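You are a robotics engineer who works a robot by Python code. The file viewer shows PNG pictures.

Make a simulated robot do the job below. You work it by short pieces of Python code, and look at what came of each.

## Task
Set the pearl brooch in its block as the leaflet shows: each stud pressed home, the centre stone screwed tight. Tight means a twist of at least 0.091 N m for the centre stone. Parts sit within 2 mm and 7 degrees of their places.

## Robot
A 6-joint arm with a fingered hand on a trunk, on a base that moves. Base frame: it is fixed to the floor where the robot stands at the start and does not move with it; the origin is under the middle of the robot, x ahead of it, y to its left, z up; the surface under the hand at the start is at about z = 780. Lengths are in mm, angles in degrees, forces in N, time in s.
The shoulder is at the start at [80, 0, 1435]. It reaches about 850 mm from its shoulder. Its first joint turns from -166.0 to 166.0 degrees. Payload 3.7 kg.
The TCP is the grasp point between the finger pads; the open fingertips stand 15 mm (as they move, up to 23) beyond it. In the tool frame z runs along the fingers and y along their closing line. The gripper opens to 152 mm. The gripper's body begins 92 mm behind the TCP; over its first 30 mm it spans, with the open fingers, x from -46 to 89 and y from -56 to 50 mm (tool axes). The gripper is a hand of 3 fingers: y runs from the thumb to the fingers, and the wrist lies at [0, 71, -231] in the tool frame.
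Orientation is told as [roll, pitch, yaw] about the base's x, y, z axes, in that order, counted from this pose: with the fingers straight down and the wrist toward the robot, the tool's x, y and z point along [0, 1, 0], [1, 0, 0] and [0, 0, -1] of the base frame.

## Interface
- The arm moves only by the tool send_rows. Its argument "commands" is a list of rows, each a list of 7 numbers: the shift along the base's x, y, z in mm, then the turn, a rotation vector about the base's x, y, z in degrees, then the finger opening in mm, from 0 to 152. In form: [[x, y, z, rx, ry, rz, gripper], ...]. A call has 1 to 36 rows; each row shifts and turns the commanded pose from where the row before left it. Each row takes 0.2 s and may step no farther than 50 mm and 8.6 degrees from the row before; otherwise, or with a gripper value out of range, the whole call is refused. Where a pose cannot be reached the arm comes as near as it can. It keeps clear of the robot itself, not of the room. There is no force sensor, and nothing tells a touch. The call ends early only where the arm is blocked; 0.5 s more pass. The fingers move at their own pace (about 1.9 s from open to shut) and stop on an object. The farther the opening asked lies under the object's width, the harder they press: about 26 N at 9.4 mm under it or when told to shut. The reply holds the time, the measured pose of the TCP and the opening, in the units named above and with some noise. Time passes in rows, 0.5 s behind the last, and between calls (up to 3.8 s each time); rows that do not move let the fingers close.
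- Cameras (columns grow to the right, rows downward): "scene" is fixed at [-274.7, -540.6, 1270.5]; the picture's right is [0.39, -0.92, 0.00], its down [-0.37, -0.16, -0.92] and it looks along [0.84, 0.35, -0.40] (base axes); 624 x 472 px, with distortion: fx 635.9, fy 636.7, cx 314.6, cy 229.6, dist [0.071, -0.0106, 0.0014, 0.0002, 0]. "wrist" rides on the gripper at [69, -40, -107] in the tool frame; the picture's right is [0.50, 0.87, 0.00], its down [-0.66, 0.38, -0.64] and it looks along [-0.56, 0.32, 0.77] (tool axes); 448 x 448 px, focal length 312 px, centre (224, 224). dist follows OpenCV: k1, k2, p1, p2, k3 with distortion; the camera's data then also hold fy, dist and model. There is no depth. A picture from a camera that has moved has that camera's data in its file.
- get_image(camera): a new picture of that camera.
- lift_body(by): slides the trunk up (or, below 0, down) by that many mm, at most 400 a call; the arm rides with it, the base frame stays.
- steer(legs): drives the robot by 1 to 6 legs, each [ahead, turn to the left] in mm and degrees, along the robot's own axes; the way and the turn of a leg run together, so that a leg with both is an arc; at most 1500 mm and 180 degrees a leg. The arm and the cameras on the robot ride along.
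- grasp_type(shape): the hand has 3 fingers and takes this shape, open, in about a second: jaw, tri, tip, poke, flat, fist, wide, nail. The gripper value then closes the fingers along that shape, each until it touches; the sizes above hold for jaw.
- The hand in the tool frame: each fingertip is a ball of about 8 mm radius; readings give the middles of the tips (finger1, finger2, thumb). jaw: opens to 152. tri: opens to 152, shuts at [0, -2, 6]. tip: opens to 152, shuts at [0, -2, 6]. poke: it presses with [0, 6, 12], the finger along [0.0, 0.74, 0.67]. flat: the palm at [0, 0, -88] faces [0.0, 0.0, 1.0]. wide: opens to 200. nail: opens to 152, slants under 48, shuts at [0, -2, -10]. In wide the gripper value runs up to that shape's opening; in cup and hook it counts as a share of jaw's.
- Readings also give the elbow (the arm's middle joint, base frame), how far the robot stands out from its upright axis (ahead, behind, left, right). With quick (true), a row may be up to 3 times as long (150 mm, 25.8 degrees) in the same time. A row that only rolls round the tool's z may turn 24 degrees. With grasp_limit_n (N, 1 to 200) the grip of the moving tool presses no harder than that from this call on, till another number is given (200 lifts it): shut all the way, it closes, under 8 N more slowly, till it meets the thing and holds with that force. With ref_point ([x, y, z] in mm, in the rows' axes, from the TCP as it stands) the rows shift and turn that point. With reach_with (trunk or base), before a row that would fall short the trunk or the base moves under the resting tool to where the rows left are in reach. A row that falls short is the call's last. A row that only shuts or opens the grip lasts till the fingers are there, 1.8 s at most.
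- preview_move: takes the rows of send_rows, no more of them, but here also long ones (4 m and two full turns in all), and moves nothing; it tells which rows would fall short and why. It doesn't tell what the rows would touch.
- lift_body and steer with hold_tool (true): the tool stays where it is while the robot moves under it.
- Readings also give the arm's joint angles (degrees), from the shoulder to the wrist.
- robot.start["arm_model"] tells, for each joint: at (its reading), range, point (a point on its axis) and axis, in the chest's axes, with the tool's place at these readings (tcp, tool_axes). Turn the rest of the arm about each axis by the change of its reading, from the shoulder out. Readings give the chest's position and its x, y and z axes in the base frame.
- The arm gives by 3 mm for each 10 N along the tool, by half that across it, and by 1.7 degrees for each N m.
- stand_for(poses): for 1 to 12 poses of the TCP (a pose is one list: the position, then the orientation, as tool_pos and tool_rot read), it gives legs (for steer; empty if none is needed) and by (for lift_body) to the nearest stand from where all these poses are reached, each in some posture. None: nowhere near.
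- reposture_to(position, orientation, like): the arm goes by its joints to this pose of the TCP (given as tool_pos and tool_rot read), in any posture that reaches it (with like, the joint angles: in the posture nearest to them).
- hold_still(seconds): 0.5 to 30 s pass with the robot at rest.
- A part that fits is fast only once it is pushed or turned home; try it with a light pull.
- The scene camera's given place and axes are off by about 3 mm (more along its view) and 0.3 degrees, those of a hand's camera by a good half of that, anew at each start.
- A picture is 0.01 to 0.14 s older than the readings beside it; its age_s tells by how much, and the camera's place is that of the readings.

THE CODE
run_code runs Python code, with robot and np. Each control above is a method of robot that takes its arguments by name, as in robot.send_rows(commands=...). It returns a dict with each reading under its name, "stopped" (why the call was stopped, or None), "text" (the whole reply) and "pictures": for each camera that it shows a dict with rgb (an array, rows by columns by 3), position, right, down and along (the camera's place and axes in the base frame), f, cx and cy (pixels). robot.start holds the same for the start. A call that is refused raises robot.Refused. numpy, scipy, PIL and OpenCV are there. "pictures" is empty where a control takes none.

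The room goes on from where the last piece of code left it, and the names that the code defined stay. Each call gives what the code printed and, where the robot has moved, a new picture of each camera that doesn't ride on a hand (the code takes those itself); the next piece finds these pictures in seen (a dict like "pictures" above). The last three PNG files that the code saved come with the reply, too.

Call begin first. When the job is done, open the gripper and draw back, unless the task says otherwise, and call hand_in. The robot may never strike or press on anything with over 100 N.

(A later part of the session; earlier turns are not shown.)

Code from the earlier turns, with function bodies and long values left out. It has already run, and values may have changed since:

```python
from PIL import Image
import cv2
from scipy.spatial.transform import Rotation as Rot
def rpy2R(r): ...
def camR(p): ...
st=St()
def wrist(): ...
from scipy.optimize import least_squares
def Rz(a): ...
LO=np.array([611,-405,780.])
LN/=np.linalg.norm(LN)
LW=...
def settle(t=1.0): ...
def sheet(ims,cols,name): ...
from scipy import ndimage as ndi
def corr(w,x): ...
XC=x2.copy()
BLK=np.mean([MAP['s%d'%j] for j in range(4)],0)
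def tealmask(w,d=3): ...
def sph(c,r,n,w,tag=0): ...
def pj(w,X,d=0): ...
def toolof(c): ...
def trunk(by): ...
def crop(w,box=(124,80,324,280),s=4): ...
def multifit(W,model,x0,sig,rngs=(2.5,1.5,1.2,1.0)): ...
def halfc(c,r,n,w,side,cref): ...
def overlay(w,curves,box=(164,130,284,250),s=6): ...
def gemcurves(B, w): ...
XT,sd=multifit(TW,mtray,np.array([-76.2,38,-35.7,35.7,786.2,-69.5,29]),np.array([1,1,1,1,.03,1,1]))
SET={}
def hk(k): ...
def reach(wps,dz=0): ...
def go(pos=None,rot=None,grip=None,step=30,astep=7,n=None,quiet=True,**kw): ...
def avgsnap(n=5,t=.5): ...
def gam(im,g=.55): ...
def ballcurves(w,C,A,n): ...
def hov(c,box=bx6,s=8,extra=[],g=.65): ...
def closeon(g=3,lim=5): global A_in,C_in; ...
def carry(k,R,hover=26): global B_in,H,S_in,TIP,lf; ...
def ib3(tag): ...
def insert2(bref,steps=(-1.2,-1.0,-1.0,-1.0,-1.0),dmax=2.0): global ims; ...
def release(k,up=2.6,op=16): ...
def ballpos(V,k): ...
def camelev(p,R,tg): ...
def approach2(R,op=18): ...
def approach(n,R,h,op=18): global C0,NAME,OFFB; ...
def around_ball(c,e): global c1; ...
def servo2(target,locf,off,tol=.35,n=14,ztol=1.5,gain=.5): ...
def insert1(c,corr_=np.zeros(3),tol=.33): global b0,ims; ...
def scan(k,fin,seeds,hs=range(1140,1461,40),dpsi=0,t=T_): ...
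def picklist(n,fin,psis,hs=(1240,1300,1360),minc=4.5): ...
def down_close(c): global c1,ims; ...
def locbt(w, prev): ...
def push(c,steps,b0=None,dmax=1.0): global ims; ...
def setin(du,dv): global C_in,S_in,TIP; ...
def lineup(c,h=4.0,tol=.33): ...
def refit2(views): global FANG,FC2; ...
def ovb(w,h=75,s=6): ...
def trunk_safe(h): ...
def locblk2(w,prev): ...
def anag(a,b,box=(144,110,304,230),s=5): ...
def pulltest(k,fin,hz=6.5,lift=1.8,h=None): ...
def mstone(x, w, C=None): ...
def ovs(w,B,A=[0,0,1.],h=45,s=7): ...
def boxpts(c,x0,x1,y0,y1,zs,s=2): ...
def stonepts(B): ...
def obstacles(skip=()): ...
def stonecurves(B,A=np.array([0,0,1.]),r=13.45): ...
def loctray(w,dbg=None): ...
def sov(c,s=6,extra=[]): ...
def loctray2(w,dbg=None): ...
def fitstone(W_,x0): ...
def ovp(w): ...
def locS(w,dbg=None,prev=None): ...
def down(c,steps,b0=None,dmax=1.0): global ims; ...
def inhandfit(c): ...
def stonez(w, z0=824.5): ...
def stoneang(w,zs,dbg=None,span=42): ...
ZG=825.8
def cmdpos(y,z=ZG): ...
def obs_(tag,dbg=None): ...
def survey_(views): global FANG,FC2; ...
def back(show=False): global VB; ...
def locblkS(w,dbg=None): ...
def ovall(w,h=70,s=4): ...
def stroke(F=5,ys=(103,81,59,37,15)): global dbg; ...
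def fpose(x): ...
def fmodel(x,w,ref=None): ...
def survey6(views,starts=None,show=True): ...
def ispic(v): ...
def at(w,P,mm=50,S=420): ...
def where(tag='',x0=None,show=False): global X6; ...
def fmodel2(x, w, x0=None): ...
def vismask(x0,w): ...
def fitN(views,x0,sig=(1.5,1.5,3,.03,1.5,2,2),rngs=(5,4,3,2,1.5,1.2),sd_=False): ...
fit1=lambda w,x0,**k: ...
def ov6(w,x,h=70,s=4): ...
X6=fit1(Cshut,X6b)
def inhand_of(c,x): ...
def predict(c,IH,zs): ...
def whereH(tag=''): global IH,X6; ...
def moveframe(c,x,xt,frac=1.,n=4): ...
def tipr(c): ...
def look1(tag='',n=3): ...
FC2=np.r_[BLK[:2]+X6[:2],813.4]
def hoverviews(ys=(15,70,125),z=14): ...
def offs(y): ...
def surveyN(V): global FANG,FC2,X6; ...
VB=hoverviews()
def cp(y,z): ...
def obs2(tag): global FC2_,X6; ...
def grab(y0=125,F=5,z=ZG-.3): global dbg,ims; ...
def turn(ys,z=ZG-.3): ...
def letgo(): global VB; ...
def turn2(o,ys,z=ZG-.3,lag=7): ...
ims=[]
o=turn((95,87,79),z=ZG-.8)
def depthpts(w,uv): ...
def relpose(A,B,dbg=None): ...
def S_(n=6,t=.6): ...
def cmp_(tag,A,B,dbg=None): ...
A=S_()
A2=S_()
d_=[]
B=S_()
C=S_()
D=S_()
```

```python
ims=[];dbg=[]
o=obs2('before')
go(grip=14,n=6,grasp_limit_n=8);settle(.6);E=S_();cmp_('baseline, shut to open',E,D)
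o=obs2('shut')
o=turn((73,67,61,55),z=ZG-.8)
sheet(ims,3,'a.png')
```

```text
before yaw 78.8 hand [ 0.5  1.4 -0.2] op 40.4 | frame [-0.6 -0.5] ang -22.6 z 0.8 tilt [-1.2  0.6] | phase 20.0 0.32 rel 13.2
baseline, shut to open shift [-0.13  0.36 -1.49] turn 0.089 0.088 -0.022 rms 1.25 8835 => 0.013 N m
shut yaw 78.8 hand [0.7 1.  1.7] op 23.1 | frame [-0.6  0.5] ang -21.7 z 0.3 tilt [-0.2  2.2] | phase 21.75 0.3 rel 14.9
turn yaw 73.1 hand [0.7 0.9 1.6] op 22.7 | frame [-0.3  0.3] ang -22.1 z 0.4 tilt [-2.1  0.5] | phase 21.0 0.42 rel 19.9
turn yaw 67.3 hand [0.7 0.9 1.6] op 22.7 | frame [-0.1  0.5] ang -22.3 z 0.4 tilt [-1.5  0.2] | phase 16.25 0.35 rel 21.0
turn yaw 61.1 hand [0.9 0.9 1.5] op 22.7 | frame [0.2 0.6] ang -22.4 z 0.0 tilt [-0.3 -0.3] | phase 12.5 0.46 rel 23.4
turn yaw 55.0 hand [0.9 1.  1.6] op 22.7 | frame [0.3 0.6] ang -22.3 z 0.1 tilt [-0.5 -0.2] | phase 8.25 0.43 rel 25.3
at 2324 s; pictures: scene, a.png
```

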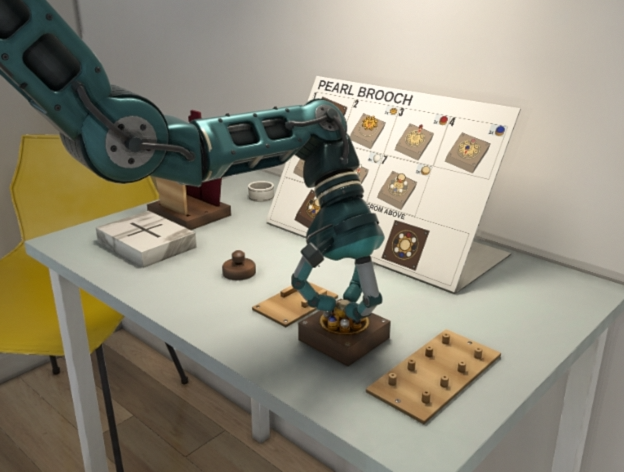

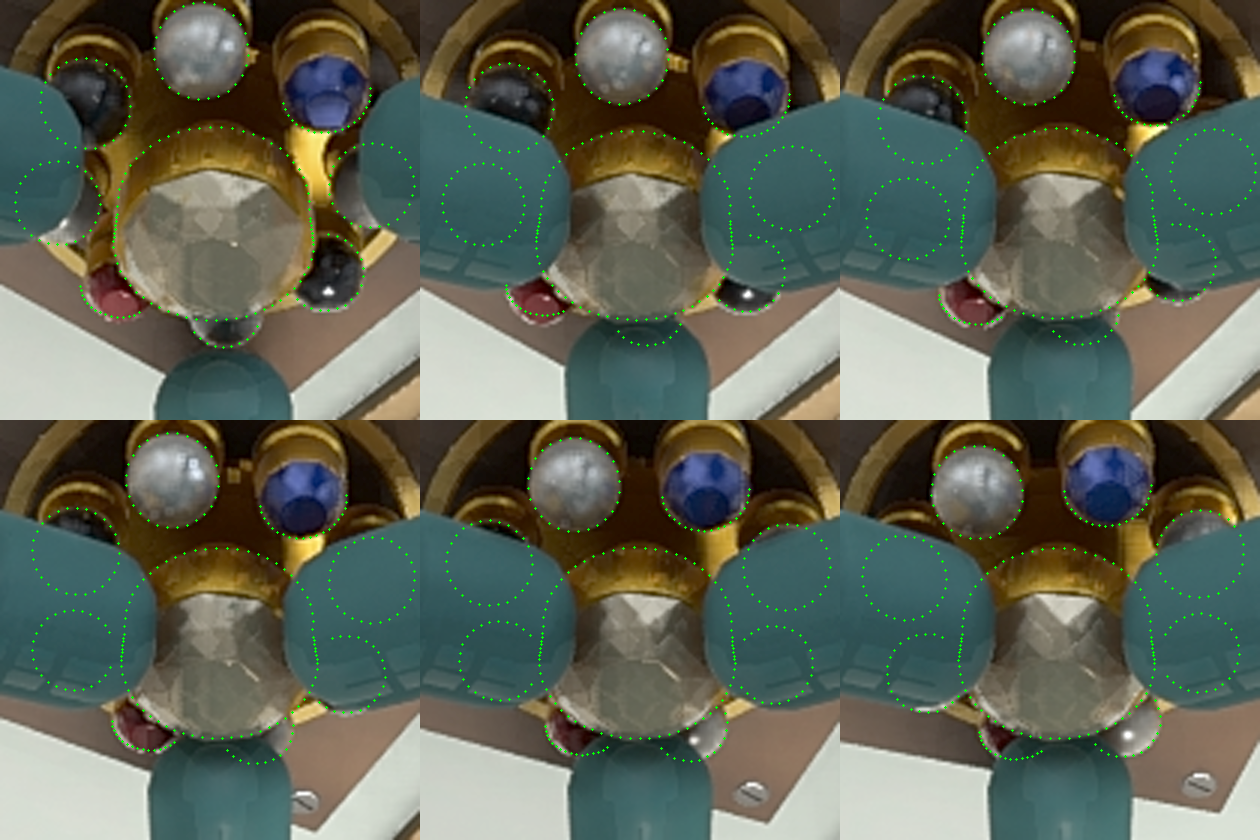

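```python
A=S_();go(grip=38,n=6);B=S_();cmp_('open',A,B)
o=obs2('open')
go(grip=14,n=6,grasp_limit_n=8);settle(.6);E=S_();cmp_('baseline, shut to open',E,B)
o=obs2('shut')
```

```text
open shift [-1.    0.6  -2.49] turn 0.058 0.026 -0.102 rms 1.64 8215 => 0.060 N m
open yaw 54.9 hand [-0.1  1.5 -1. ] op 36.1 | frame [0.  0.5] ang -22.1 z 0.2 tilt [-0.6 -0.1] | phase 7.75 0.42 rel 24.9
baseline, shut to open shift [-0.24  0.52 -1.04] turn 0.035 0.043 0.013 rms 1.52 7969 => -0.008 N m
shut yaw 54.9 hand [0.1 1.  0.1] op 24.1 | frame [0.2 0.5] ang -22.1 z 0.1 tilt [-0.6 -0.2] | phase 8.0 0.5 rel 25.1
at 2332 s; pictures: scene
```

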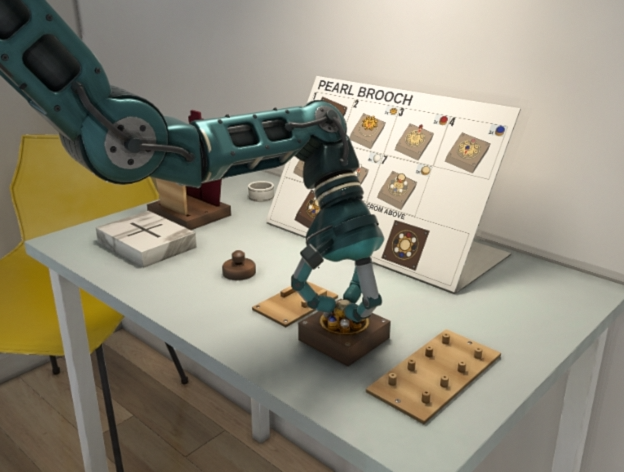

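```python
def now_(n=4):
    w=wrist();A=[np.asarray(w['rgb']).astype(float)]+[np.asarray(wrist()['rgb']).astype(float) for i in range(n-1)]
    r=st.last;w=dict(w);w.update(tp=np.array(r['tool_pos']),tr=np.array(r['tool_rot']),tips=np.array(r['fingertips']),op=r['opening'])
    c=corr(w,XC);c['raw']=w;c['cmd']=(st.pos.copy(),st.R.copy());c['rgb']=np.mean(A,0).astype(np.uint8);c['f32']=np.mean(A,0);return locblkS(c)
ims=[];N_=[]
for y in (49,43,37,31):
    go(cp(y,ZG-.8),[0,0,y],n=2);N_.append(now_());o=obs2('turn');cmp_('  relax',N_[-1],o[0])
sheet(ims,2,'a.png')
```

```text
turn yaw 48.9 hand [0.3 0.8 0.4] op 24.3 | frame [0.  0.7] ang -22.3 z 0.3 tilt [-0.1  0.3] | phase 7.5 0.48 rel 30.6
  relax shift [-0.02  0.02  0.05] turn 0.027 0.009 -0.135 rms 0.94 8466 => 0.079 N m
turn yaw 43.0 hand [0.4 0.8 0.5] op 23.9 | frame [0.3 0.6] ang -22.0 z -0.0 tilt [0.  0.1] | phase 7.25 0.49 rel 0.3
  relax shift [0.   0.03 0.04] turn -0.015 0.000 -0.193 rms 1.10 7999 => 0.113 N m
turn yaw 36.8 hand [0.1 0.7 0.9] op 23.7 | frame [0.1 0.6] ang -22.1 z -0.0 tilt [0.1 0. ] | phase 8.5 0.27 rel 7.7
  relax shift [-0.02  0.    0.02] turn -0.015 0.014 -0.204 rms 1.22 8070 => 0.120 N m
turn yaw 30.9 hand [-0.2  0.8  1.2] op 23.3 | frame [0.2 0.6] ang -22.0 z -0.0 tilt [0.  0.1] | phase 8.0 0.36 rel 13.1
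  relax shift [ 0.05 -0.03  0.05] turn -0.029 -0.002 -0.231 rms 1.28 8663 => 0.136 N m
at 2337 s; pictures: scene, a.png
```

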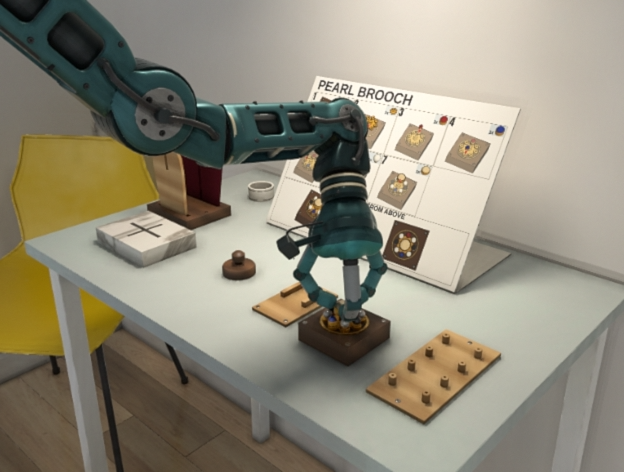

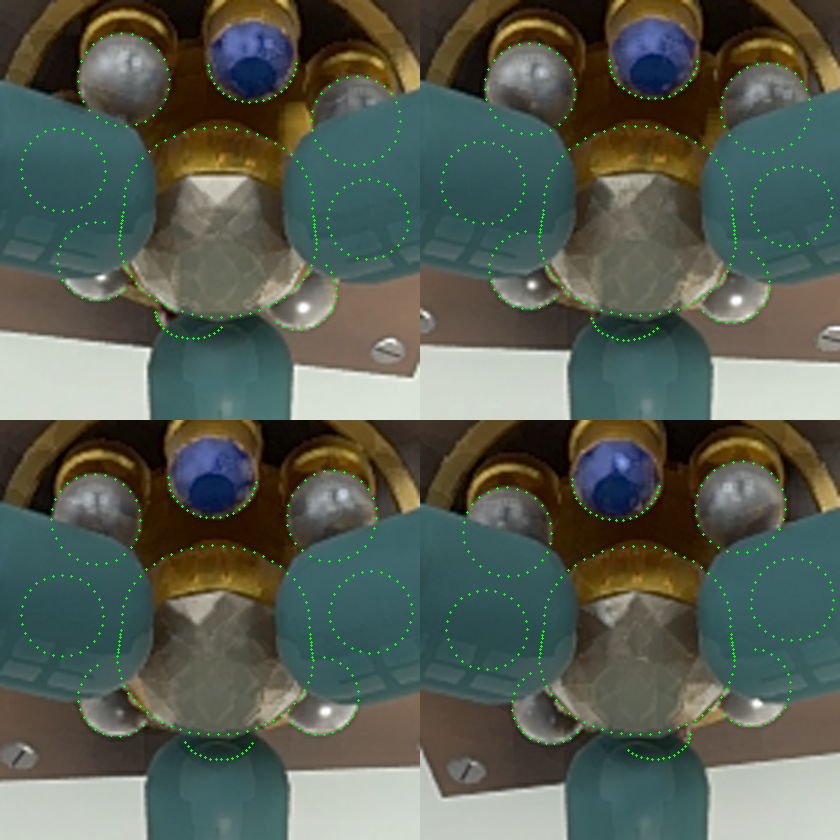

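```python
A=S_();cmp_('later',o[0],A);go(grip=38,n=6);B=S_();cmp_('open',A,B)
o=obs2('open')
print(tipr(B))
go(cp(37,ZG-.8),[0,0,37],n=2);settle(.6)
go(cp(31,ZG-.8),[0,0,31],n=2);a=now_();b=S_(3,.5);cmp_('free-air settling',a,b)
go(grip=14,n=6,grasp_limit_n=8);settle(.6);E=S_();cmp_('baseline, shut to open',E,b)
```

```text
later shift [-0.03 -0.03  0.04] turn -0.025 0.003 -0.010 rms 0.90 8638 => 0.006 N m
open shift [-0.8  -0.46 -1.29] turn 0.152 0.100 -0.143 rms 1.49 8667 => 0.084 N m
open yaw 30.7 hand [-1.1  0.2 -0. ] op 37.4 | frame [-0.4  0.8] ang -21.9 z 0.9 tilt [0.2 0.6] | phase 6.5 0.32 rel 11.8
[26.8  26.7  27.14]
free-air settling shift [ 0.06 -0.02  0.14] turn 0.011 0.001 -0.110 rms 1.28 8835 => 0.065 N m
baseline, shut to open shift [-0.71 -0.16 -0.9 ] turn 0.033 0.003 -0.028 rms 1.60 8825 => 0.016 N m
at 2347 s; pictures: scene
```

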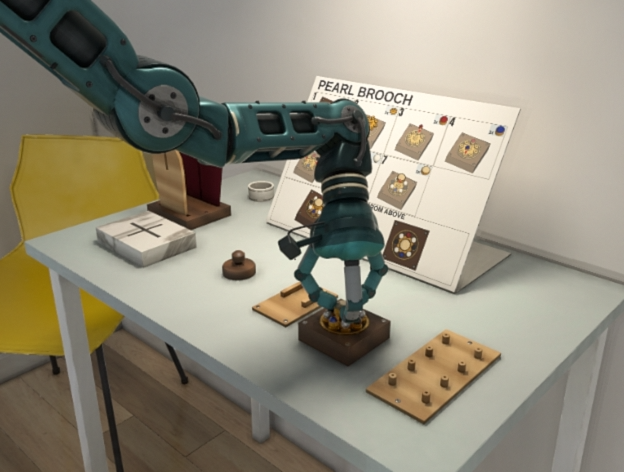

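```python
letgo()
CEN=BLK[:2]+np.array([.1,.4])
o=grab(y0=106,F=12,z=ZG-1)
for y in (100,94,88,82,76):
    go(cp(y,ZG-1),[0,0,y],n=2);o=obs2('turn');assert np.hypot(*o[3][5:])<3.5
A=S_(3,.5);cmp_('later',o[0],A);go(grip=38,n=6);B=S_();cmp_('open',A,B)
o=obs2('open')
sheet(ims,4,'a.png')
```

```text
open hand [-0.2 -0.2 -0.9] [ 0.2  0.2 30.6] op 36.4 tipr [25.93 25.7  27.03] true-cmd [-1.58 -3.28 -0.21]
hover hand [-0.7  1.2 14.4] [ 0.   0.4 14.9] op 36.4 tipr [27.1  24.51 27.13] true-cmd [-1.46 -1.74  0.19]
hover hand [ 0.9  1.  14. ] [-0.   0.5 69.9] op 36.4 tipr [26.33 26.92 25.46] true-cmd [-1.23 -1.27 -0.03]
hover hand [ 0.4  0.3 13.7] [ -0.    0.2 124.9] op 36.4 tipr [25.67 26.25 26.73] true-cmd [-1.53 -1.11  0.07]
SURVEY xy [-0.67  0.11] ang -20.09 stone z -1.09 frame z 0.25 tilt [ 0.08 -0.14] [0.03 0.03 0.06 0.06 0.05 0.14 0.13]
phase [(np.float64(8.5), np.float64(0.19)), (np.float64(9.25), np.float64(1.12)), (np.float64(12.5), np.float64(0.88))]
over hand [ 1.   0.  14.2] [  0.3   0.3 105.8] op 36.4 tipr [25.11 26.54 27.01] true-cmd [-1.19 -1.43  0.2 ]
down hand [ 0.5 -0.4 -1.3] [  0.3   0.3 105.8] op 36.4 tipr [25.52 25.88 27.26] true-cmd [-1.7  -1.85 -0.29]
shut yaw 105.8 hand [-0.3 -0.3 -0.6] op 25.6 | frame [-0.8 -1. ] ang -20.6 z 0.2 tilt [-0.4  1.3] | phase 7.75 0.35 rel 9.9
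turn yaw 100.1 hand [ 0.1 -0.1 -0.2] op 24.6 | frame [-0.5 -0.7] ang -22.5 z 0.1 tilt [-0.3  1.7] | phase 6.25 0.51 rel 14.1
turn yaw 93.8 hand [-0.3 -0.7  1. ] op 23.9 | frame [-0.7 -0.7] ang -22.5 z 0.8 tilt [-1.2  0.6] | phase 6.5 0.44 rel 20.7
turn yaw 88.0 hand [-0.  -0.4  1.1] op 24.0 | frame [-0.5 -0.6] ang -22.1 z 0.4 tilt [-2.4  0.4] | phase 5.0 0.22 rel 25.0
turn yaw 81.7 hand [-0.1 -0.4  1.4] op 23.5 | frame [-0.9 -0.3] ang -22.0 z 0.1 tilt [-0.1  2.3] | phase 7.25 0.39 rel 33.6
turn yaw 76.5 hand [ 0.  -0.7  1.1] op 23.3 | frame [-0.6 -0.6] ang -22.2 z 0.3 tilt [-1.6  0.8] | phase 7.0 0.36 rel 2.5
later shift [0.   0.   0.01] turn 0.002 0.007 -0.007 rms 0.58 8982 => 0.004 N m
open shift [ 0.37 -0.98 -2.02] turn 0.017 0.052 -0.325 rms 1.53 8805 => 0.191 N m
open yaw 76.1 hand [ 0.4 -1.8 -0.7] op 37.2 | frame [-1. -1.] ang -22.6 z 1.0 tilt [-2.  1.] | phase 8.5 0.85 rel 4.4
at 2373 s; pictures: scene, a.png
```

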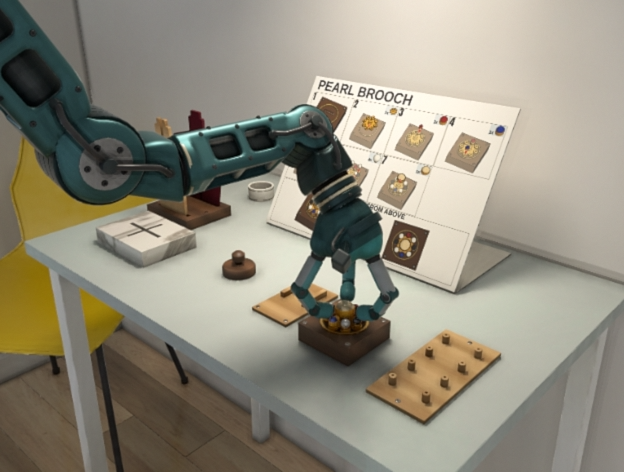

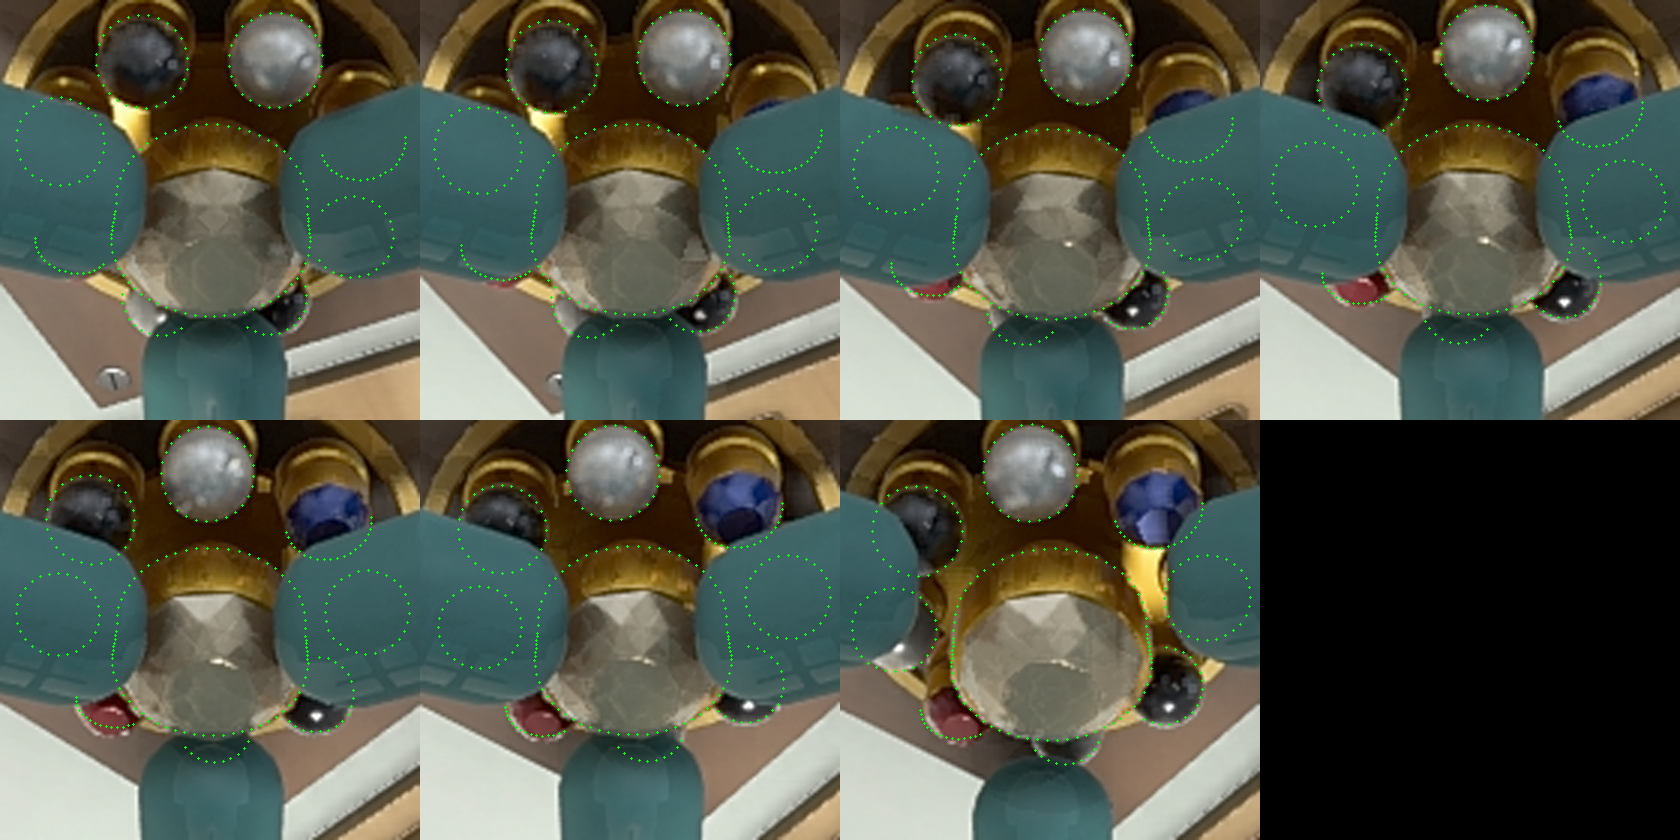

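```python
ims=[]
go(st.pos+[-.6,1.2,0],n=1);b=S_();p,R=toolof(b);print(p-np.r_[BLK[:2],ZG])
go(grip=14,n=6,grasp_limit_n=12);settle(.6);E=S_();cmp_('baseline, shut to open',E,b)
o=obs2('shut')
for i in range(3):
    go(rot=Rz(-6)@st.R,n=2);o=obs2('turn');assert np.hypot(*o[3][5:])<3.5
A=S_(3,.5);go(grip=38,n=6);B=S_();cmp_('open',A,B)
o=obs2('open')
sheet(ims,3,'a.png')
```

```text
[-0.31  0.43 -0.93]
baseline, shut to open shift [-0.06 -0.13 -0.92] turn 0.005 -0.004 0.005 rms 1.45 8614 => -0.003 N m
shut yaw 76.0 hand [-0.3  0.2 -0.1] op 24.8 | frame [-0.4  0.1] ang -21.5 z 0.4 tilt [-1.9  0.3] | phase 7.75 0.64 rel 3.7
turn yaw 70.2 hand [-0.3  0.3  0.5] op 24.8 | frame [-0.2  0.4] ang -21.6 z 0.2 tilt [-0.9  0.5] | phase 8.75 0.44 rel 10.5
turn yaw 64.0 hand [-0.2  0.4  0.7] op 24.7 | frame [-0.1  0.2] ang -22.2 z 0.3 tilt [-0.9 -0.3] | phase 7.0 0.39 rel 15.0
turn yaw 57.9 hand [0.2 0.5 0.8] op 24.5 | frame [0.1 0.2] ang -22.2 z 0.1 tilt [-0.6 -0.1] | phase 8.5 0.44 rel 22.6
open shift [-0.86  0.02 -1.96] turn 0.089 0.109 -0.062 rms 1.50 8206 => 0.037 N m
open yaw 57.8 hand [-0.8  0.6 -1.2] op 37.6 | frame [-0.2  0.3] ang -22.0 z 0.3 tilt [-0.4  0.1] | phase 8.25 0.58 rel 22.4
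at 2385 s; pictures: scene, a.png
```

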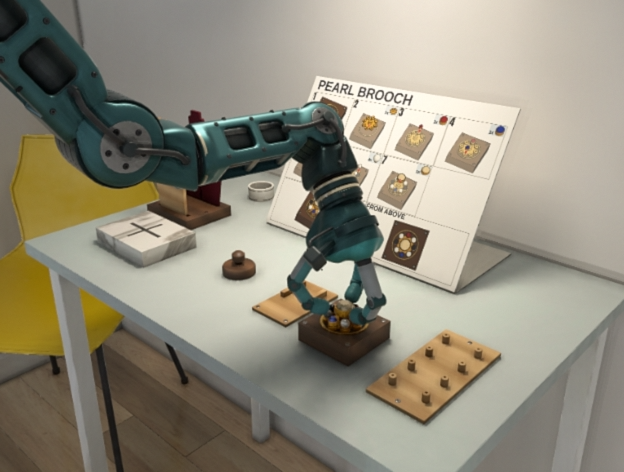

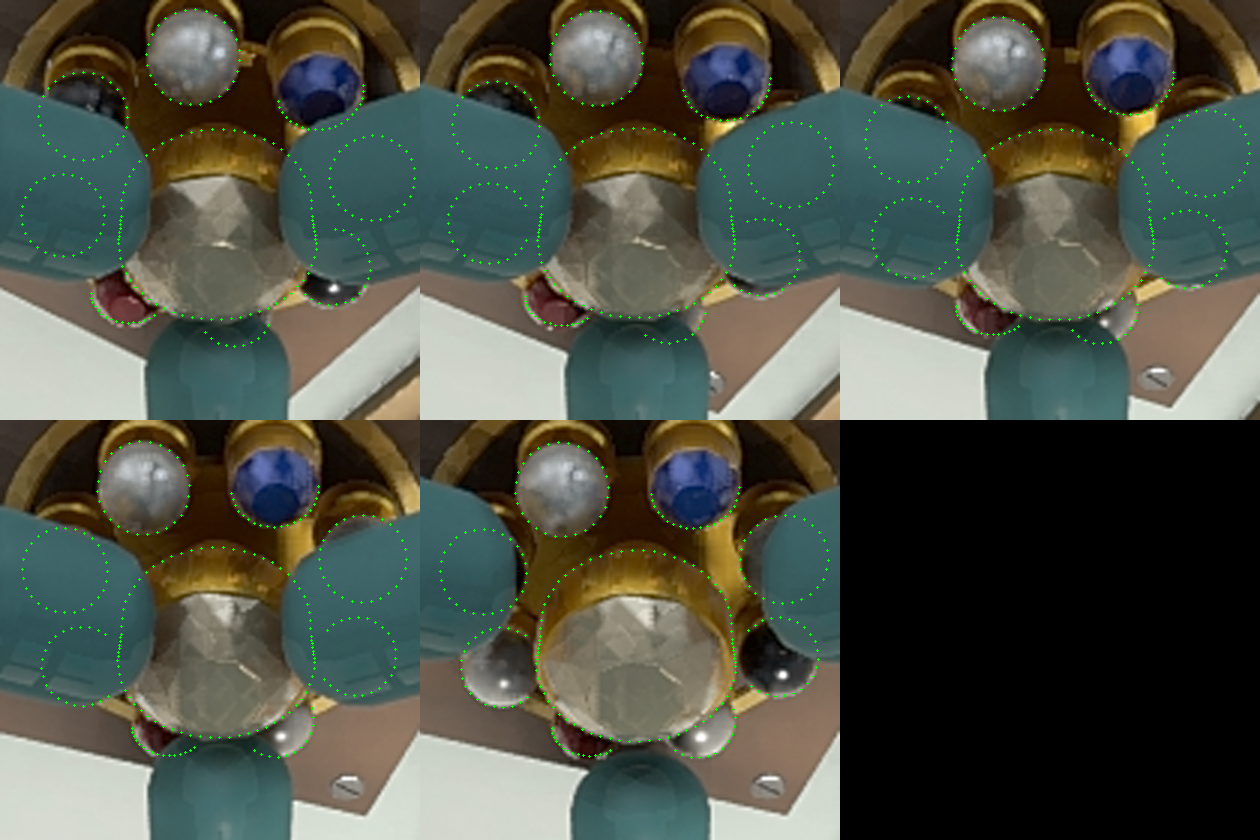

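```python
def place(xy,z,y,tol=.45):
    go(cp(y,z),[0,0,y],astep=6)
    for i in range(4):
        c=S_(2,.5);p,R=toolof(c);e=np.r_[BLK[:2]+xy,z]-p
        if np.abs(e).max()<tol: break
        go(st.pos+e*.8,n=1)
    b=S_(4,.5);print('placed',np.round(toolof(b)[0]-np.r_[BLK[:2],ZG],1));return b
ims=[]
for xy in ([0.3,-1.8],[1.5,0.],[-1.5,1.3]):
    b=place(np.array(xy),ZG+.3,76)
    go(grip=14,n=6,grasp_limit_n=8);settle(.6);E=S_(4,.5);go(grip=38,n=6);B=S_(4,.5);cmp_('no twist op %.1f'%E['op'],E,B)
o=obs2('open')
```

```text
placed [ 0.1 -1.6  0.5]
no twist op 23.6 shift [-0.07 -0.77 -0.94] turn 0.009 0.011 -0.022 rms 1.48 8895 => 0.013 N m
placed [1.6 0.1 0. ]
no twist op 23.5 shift [ 0.03 -0.05 -0.82] turn 0.036 0.010 0.012 rms 1.09 8927 => -0.007 N m
placed [-1.6  2.3  0.6]
no twist op 24.0 shift [-0.03 -0.02 -0.97] turn 0.040 0.048 -0.011 rms 1.48 8644 => 0.006 N m
open yaw 75.9 hand [-1.4  1.7  0.7] op 36.9 | frame [-1.  -0.2] ang -20.9 z 0.5 tilt [-1.5  1.3] | phase 9.5 0.56 rel 5.6
at 2415 s; pictures: scene
```

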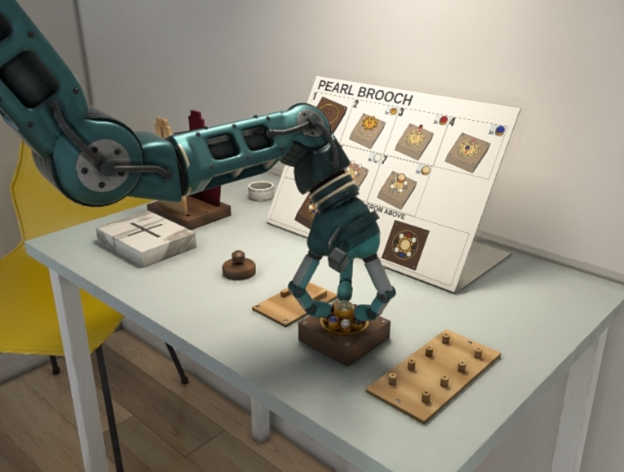

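```python
ims=[]
def trial_(y0,F,z,steps=(6,6,5),xy=(-.1,0)):
    b=place(np.array(xy),z,y0);assert tipr(b).min()>23.5
    go(grip=14,n=6,grasp_limit_n=F);settle(.5);o=obs2('shut')
    for d in steps: go(rot=Rz(-d)@st.R,n=2)
    A=S_(4,.5);go(grip=38,n=6);B=S_(4,.5);x=cmp_('TWIST op %.1f hand z %.1f'%(A['op'],toolof(A)[0][2]-ZG),A,B)
    o=obs2('open');assert np.hypot(*o[3][5:])<3.5;return x
for y0 in (100,92,84): trial_(y0,12,ZG+.8)
sheet(ims,3,'a.png')
```

```text
placed [0.1 0.4 1.1]
shut yaw 99.6 hand [ 0.3 -0.3  2.6] op 20.7 | frame [-1.   0.3] ang -20.3 z 0.2 tilt [-0.5  2. ] | phase 8.5 0.48 rel 16.9
TWIST op 20.6 hand z 2.6 shift [-0.03 -0.02 -2.04] turn 0.082 0.066 -0.427 rms 1.22 9035 => 0.251 N m
open yaw 83.1 hand [ 1.3 -0.3  0.6] op 37.2 | frame [-0.7 -0.4] ang -22.3 z 0.9 tilt [-2.1  0.5] | phase 5.0 0.23 rel 29.9
placed [ 0.1 -0.   1.2]
shut yaw 91.7 hand [-0.2 -0.6  2.5] op 21.3 | frame [-0.5 -0.2] ang -22.2 z 0.3 tilt [-1.7  0.5] | phase 6.75 0.4 rel 23.1
TWIST op 21.4 hand z 2.4 shift [-0.07 -0.22 -2.08] turn 0.078 0.087 -0.302 rms 1.64 9023 => 0.178 N m
open yaw 75.0 hand [0.4 0.1 0.2] op 36.5 | frame [-0.6 -0.3] ang -22.5 z 0.6 tilt [-1.5  0.8] | phase 8.25 0.85 rel 5.2
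placed [-0.1 -0.3  0.8]
shut yaw 83.8 hand [-0.2 -0.5  1.2] op 22.9 | frame [-0.5 -0.7] ang -21.5 z 0.5 tilt [-1.7  0.7] | phase 6.0 0.19 rel 30.2
TWIST op 21.5 hand z 2.5 shift [ 1.19 -0.63 -1.07] turn 0.031 -0.036 -0.329 rms 1.35 8846 => 0.194 N m
open yaw 67.0 hand [ 1.1 -1.1  1.2] op 37.3 | frame [-0.8 -0.6] ang -22.1 z 1.1 tilt [-1.4  0.3] | phase 8.0 0.58 rel 13.0
at 2455 s; pictures: scene, a.png
```

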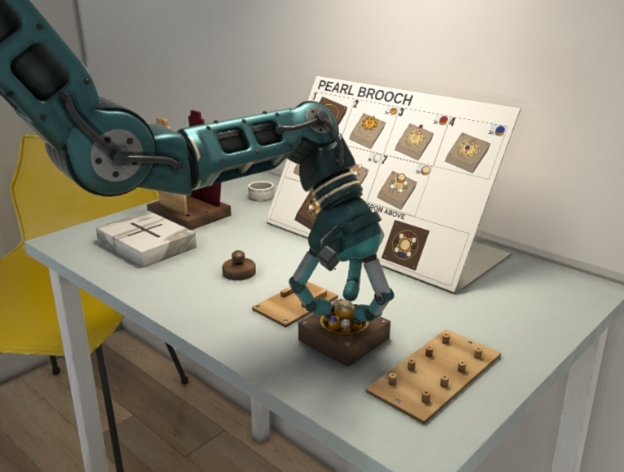

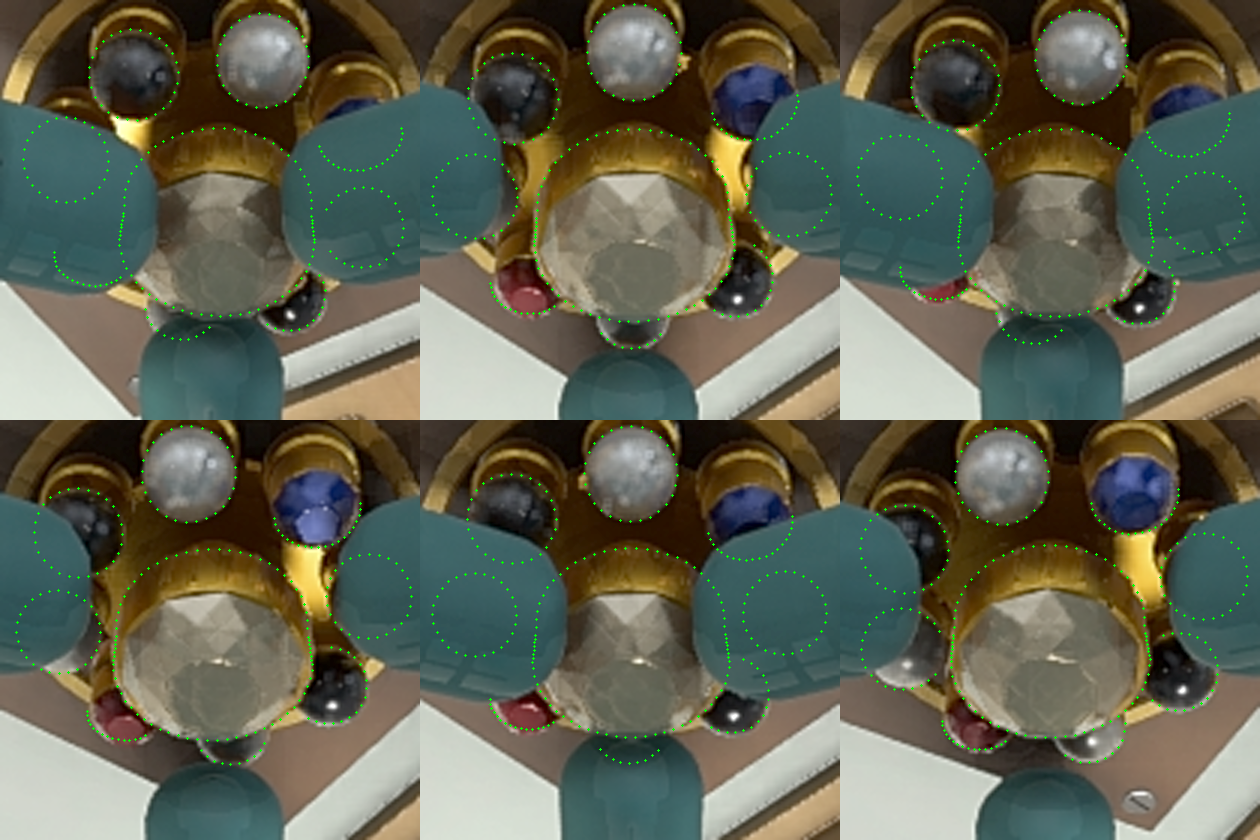

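```python
letgo()
sheet([ov6(w,X6) for w in VB],3,'a.png')
```

```text
open hand [ 1.8 -0.8  1.2] [-0.2  0.3 67. ] op 37.3 tipr [25.75 29.18 27.62] true-cmd [-0.99 -2.24 -0.01]
hover hand [-0.9 -0.9 14.4] [ 0.1  0.5 14.9] op 37.3 tipr [26.36 27.49 28.66] true-cmd [-2.4  -2.65  0.58]
hover hand [-0.2 -0.7 13.6] [ 0.1  0.2 70. ] op 37.3 tipr [27.   27.17 28.31] true-cmd [-1.4  -2.01 -0.44]
hover hand [-0.6 -1.6 14.1] [  0.2   0.3 125. ] op 37.3 tipr [28.24 25.82 28.5 ] true-cmd [-2.14 -2.66  0.12]
SURVEY xy [-0.22 -0.2 ] ang -21.92 stone z -0.98 frame z 0.23 tilt [-0.    0.03] [0.03 0.03 0.06 0.06 0.04 0.14 0.12]
phase [(np.float64(4.5), np.float64(0.37)), (np.float64(11.5), np.float64(0.93)), (np.float64(11.5), np.float64(0.76))]
at 2465 s; pictures: scene, a.png
```

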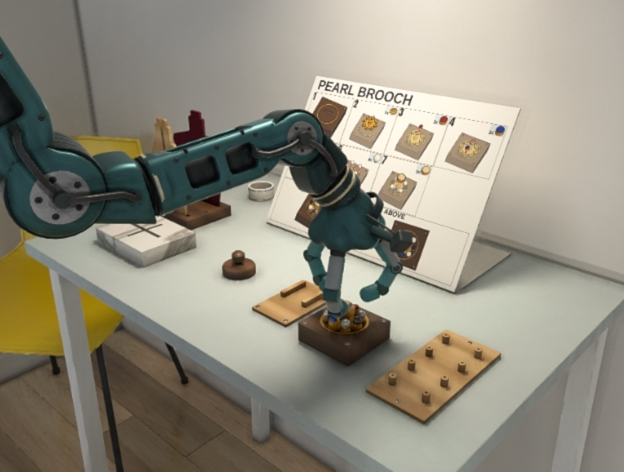

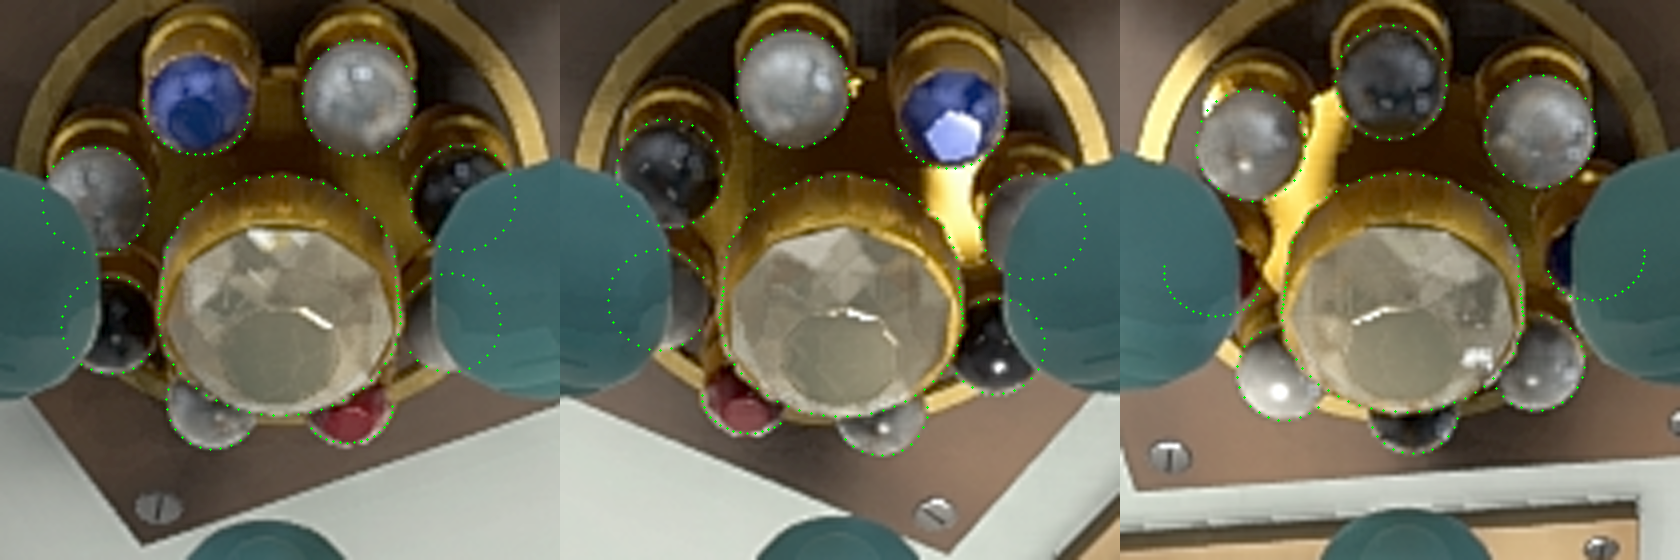

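```python
go(st.pos+[0,0,22],n=2);go(grip=70,n=4,grasp_limit_n=200)
VF=[]
for y in (125,80,40,12):
    go(np.r_[FC2[:2],ZG+36]-offs(y),[0,0,y],astep=8);VF.append(S_(4,.6))
surveyN(VF)
for k in (1,2,3,5,6,7): print(k,SET[k],*ballpos(VF+VB,k))
for k in (0,4):
    x,sd=multifit(VF,lambda x,w:halfc(hk(k)+x+[0,0,7.9],5.7,24,w,1,hk(k)),np.zeros(3),np.array([1,1,2.]));print(k,SET[k],x,sd)
sheet([at(w,np.r_[BLK[:2],818],42,560) for w in VF[:3]],3,'a.png')
Image.fromarray(gam(crop(VF[2],(0,0,448,448),2),.8)).save('b.png')
```

```text
Traceback (most recent call last):
  File "code275", line 4, in <module>
    go(np.r_[FC2[:2],ZG+36]-offs(y),[0,0,y],astep=8);VF.append(S_(4,.6))
    ~~^^^^^^^^^^^^^^^^^^^^^^^^^^^^^^^^^^^^^^^^^^^^^^
  File "code122", line 15, in go
    w,el,q=reach([(P,R)]);assert w<1 and el>min(21,st.last['joint angles'][3]-1),('reach',w,el,q)
                                 ^^^^^^^^^^^^^^^^^^^^^^^^^^^^^^^^^^^^^^^^^^^^^^^
AssertionError: ('reach', np.float64(2.5764555683124932), np.float64(48.951836043832486), array([  32.73,   38.46,    0.  ,   48.95,  -30.  , -115.  ,  -51.06]))
at 2472 s; pictures: scene
```

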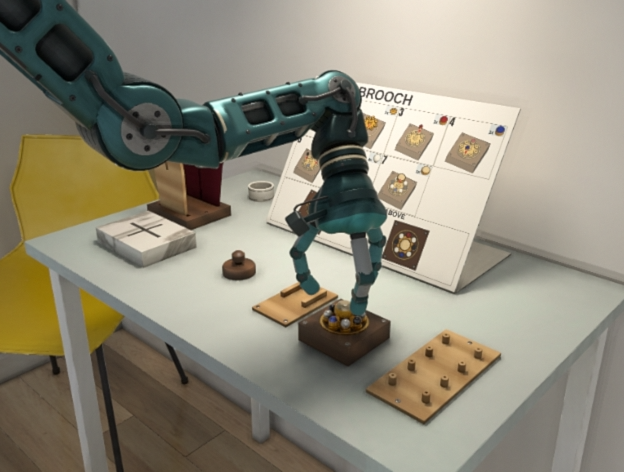

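```python
surveyN(VF)
for k in (1,2,3,5,6,7): print(k,SET[k],*ballpos(VF,k))
for k in (0,4):
    x,sd=multifit(VF,lambda x,w:halfc(hk(k)+x+[0,0,7.9],5.7,24,w,1,hk(k)),np.zeros(3),np.array([1,1,2.]));print(k,SET[k],x,sd)
sheet([at(w,np.r_[BLK[:2],818],42,560) for w in VF[:3]],3,'a.png')
Image.fromarray(gam(crop(VF[2],(0,0,448,448),2),.8)).save('b.png')
sheet([gam(crop(w,(0,0,448,448),2),.8) for w in LW[:3]],3,'c.png')
```

```text
SURVEY xy [-0.33 -0.28] ang -22.06 stone z -0.81 frame z 0.24 tilt [-0.19  0.24] [0.04 0.03 0.06 0.07 0.06 0.14 0.13]
phase [(np.float64(2.75), np.float64(0.92)), (np.float64(5.75), np.float64(1.02)), (np.float64(7.0), np.float64(0.73))]
1 Pb [ 0.21  0.11  0.14 -0.1 ] [0.08 0.05 0.13 0.04]
2 K1 [ 0.36  0.1  -0.73 -0.37] [0.08 0.05 0.14 0.04]
3 Pa [ 0.11  0.01 -0.1   0.09] [0.07 0.06 0.15 0.03]
5 Pc [ 0.22  0.14 -0.17  0.13] [0.04 0.03 0.08 0.02]
6 K2 [-0.06 -0.01  0.79 -0.04] [0.06 0.05 0.12 0.03]
7 Pd [ 0.11  0.11 -0.18  0.08] [0.07 0.04 0.15 0.03]
0 red [ 0.56 -0.02 -1.5 ] [0.13 0.08 0.19]
4 blue [ 0.14 -0.08  0.56] [0.09 0.05 0.17]
at 2472 s; pictures: a.png, b.png
```

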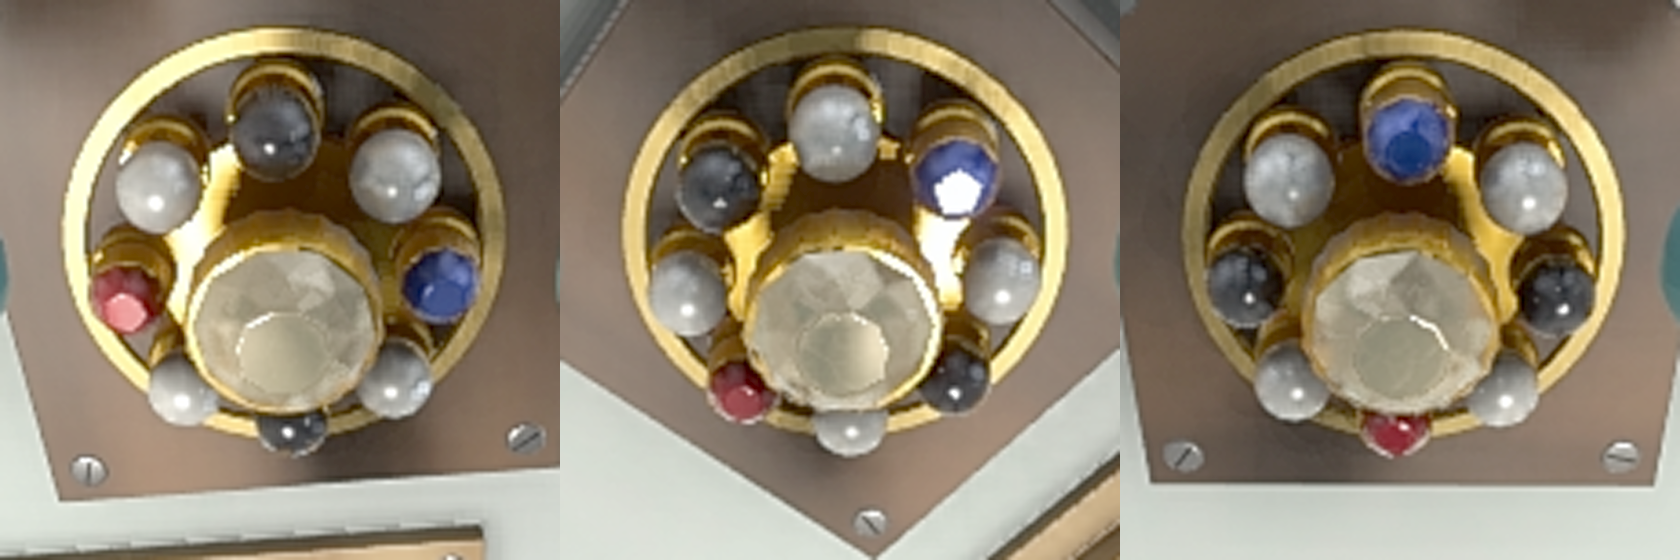

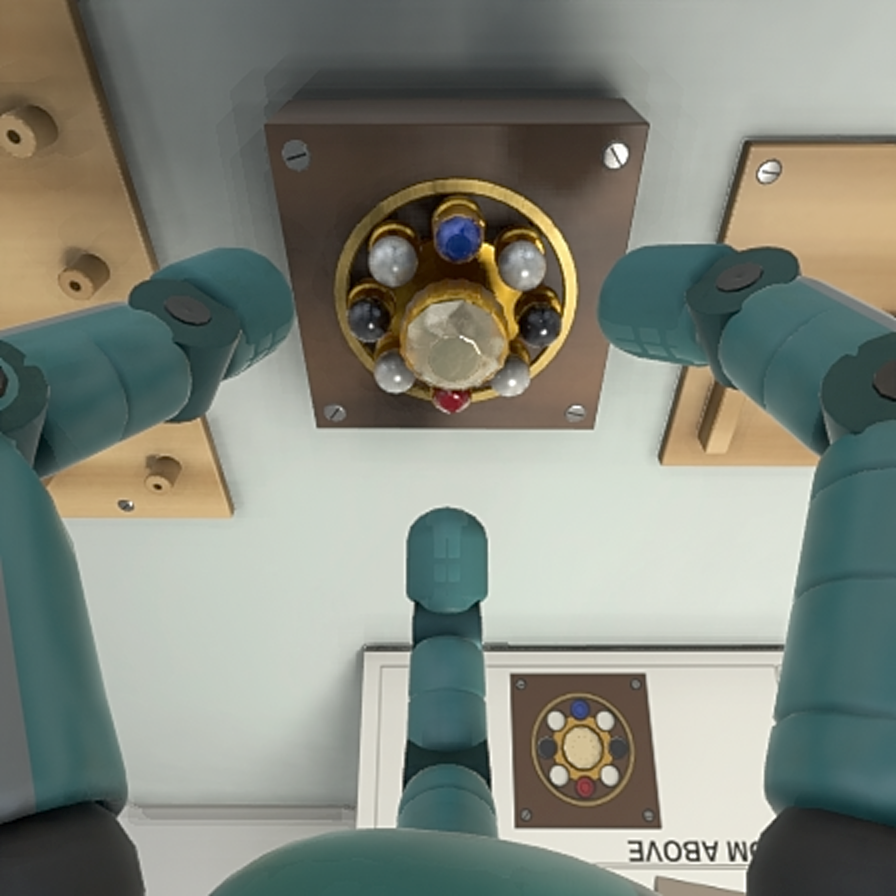

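```python
ims=[]
for k,w in ((0,VF[0]),(4,VF[0]),(6,VF[2]),(2,VF[2]),(4,VF[2]),(4,VF[1]),(6,VF[0]),(6,VF[1])):
    cur=gemcurves(hk(k)+[0,0,.2],w) if k in (0,4) else [sph(hk(k)+[0,0,6.55],5.92,30,w)[0]]
    u,v=pj(w,(hk(k)+[0,0,6])[None])[0].astype(int);ims.append(gam(overlay(w,cur,(u-22,v-22,u+22,v+22),9),.65))
sheet(ims,4,'a.png')
```

```text
at 2472 s; pictures: a.png
```

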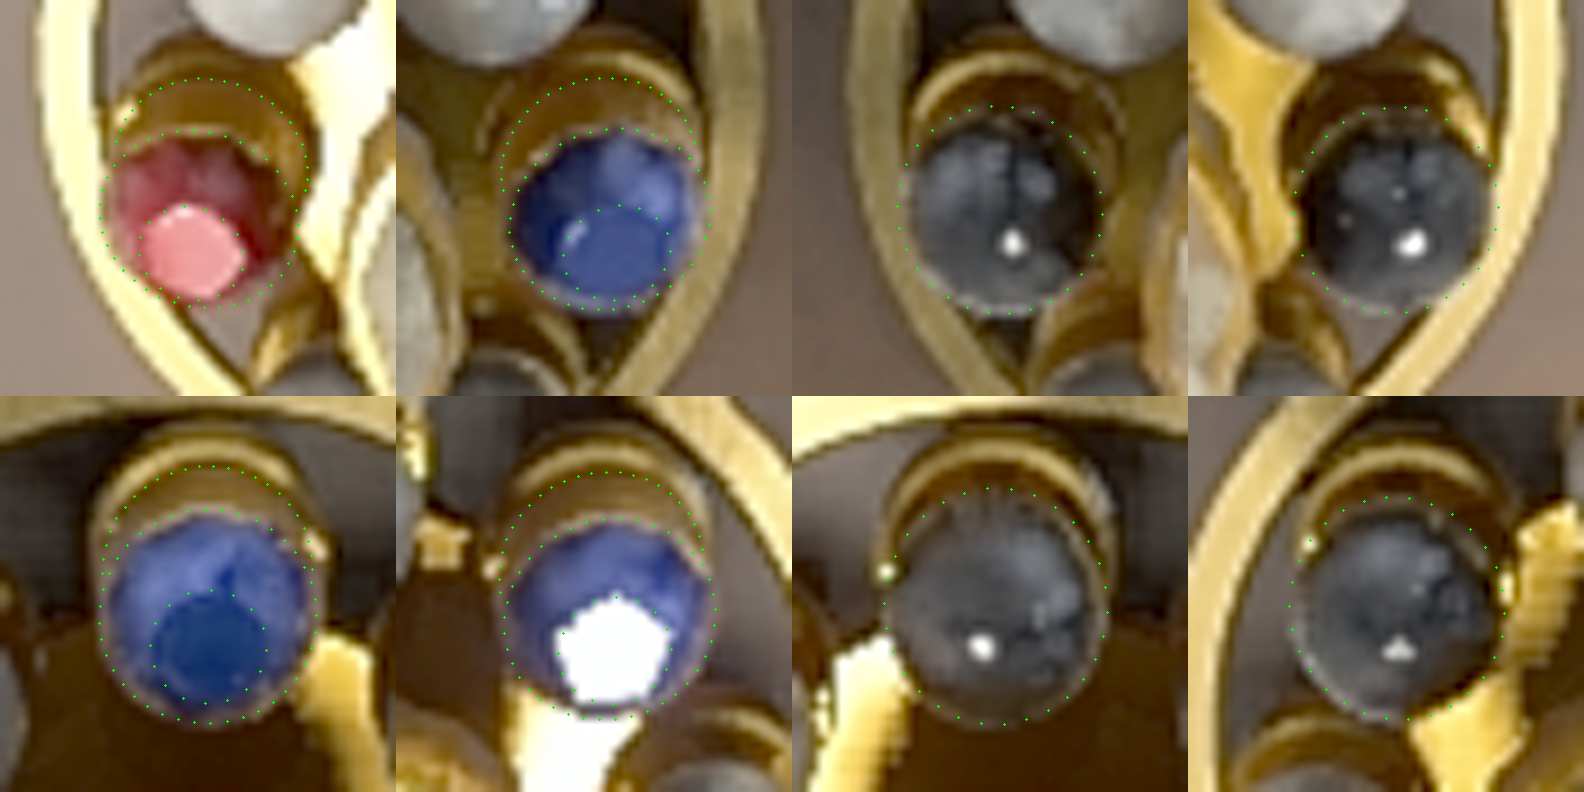

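```python
go(rot=[0,0,70],astep=7);trunk(80)
for tgt in ([380,-265,975],[390,-275,960],[400,-280,950]):
    w_,el,q=reach([(np.array(tgt,float),rpy2R([0,0,70]))]);print(tgt,w_,el)
    if w_<1: go(tgt,grip=100);break
r=settle(2);print(r['text'][:300])
wf=avgsnap(3);sc_=robot.get_image(camera='scene');sc_=sc_['pictures']['scene'] if 'pictures' in sc_ else sc_
s0=robot.start['pictures']['scene']['rgb']
sheet([cv2.resize(np.asarray(i).astype(np.uint8),None,fx=1.5,fy=1.5,interpolation=cv2.INTER_CUBIC) for i in (s0,sc_['rgb'])],2,'a.png')
Image.fromarray(gam(crop(wf,(0,0,448,448),2),.85)).save('b.png')
```

```text
[380, -265, 975] 4.3068963111752995e-11 76.1
time_s: 2478.5
tool_pos: [378.4, -268.2, 975.0]
tool_rot: [0.3, 0.3, 69.9]
opening: 98.1
shape: nail
fingertips: [[49.9, 28.3, 6.9], [-51.0, 28.0, 5.7], [0.0, -57.8, 6.1]]
joint angles: [31.8, 15.5, 0.0, 96.1, -39.9, -99.4, -112.9]
elbow: [184.6, -66.9, 1142.9]
trunk travel left (down, up): [-823.0,
at 2479 s; pictures: scene, a.png, b.png
```

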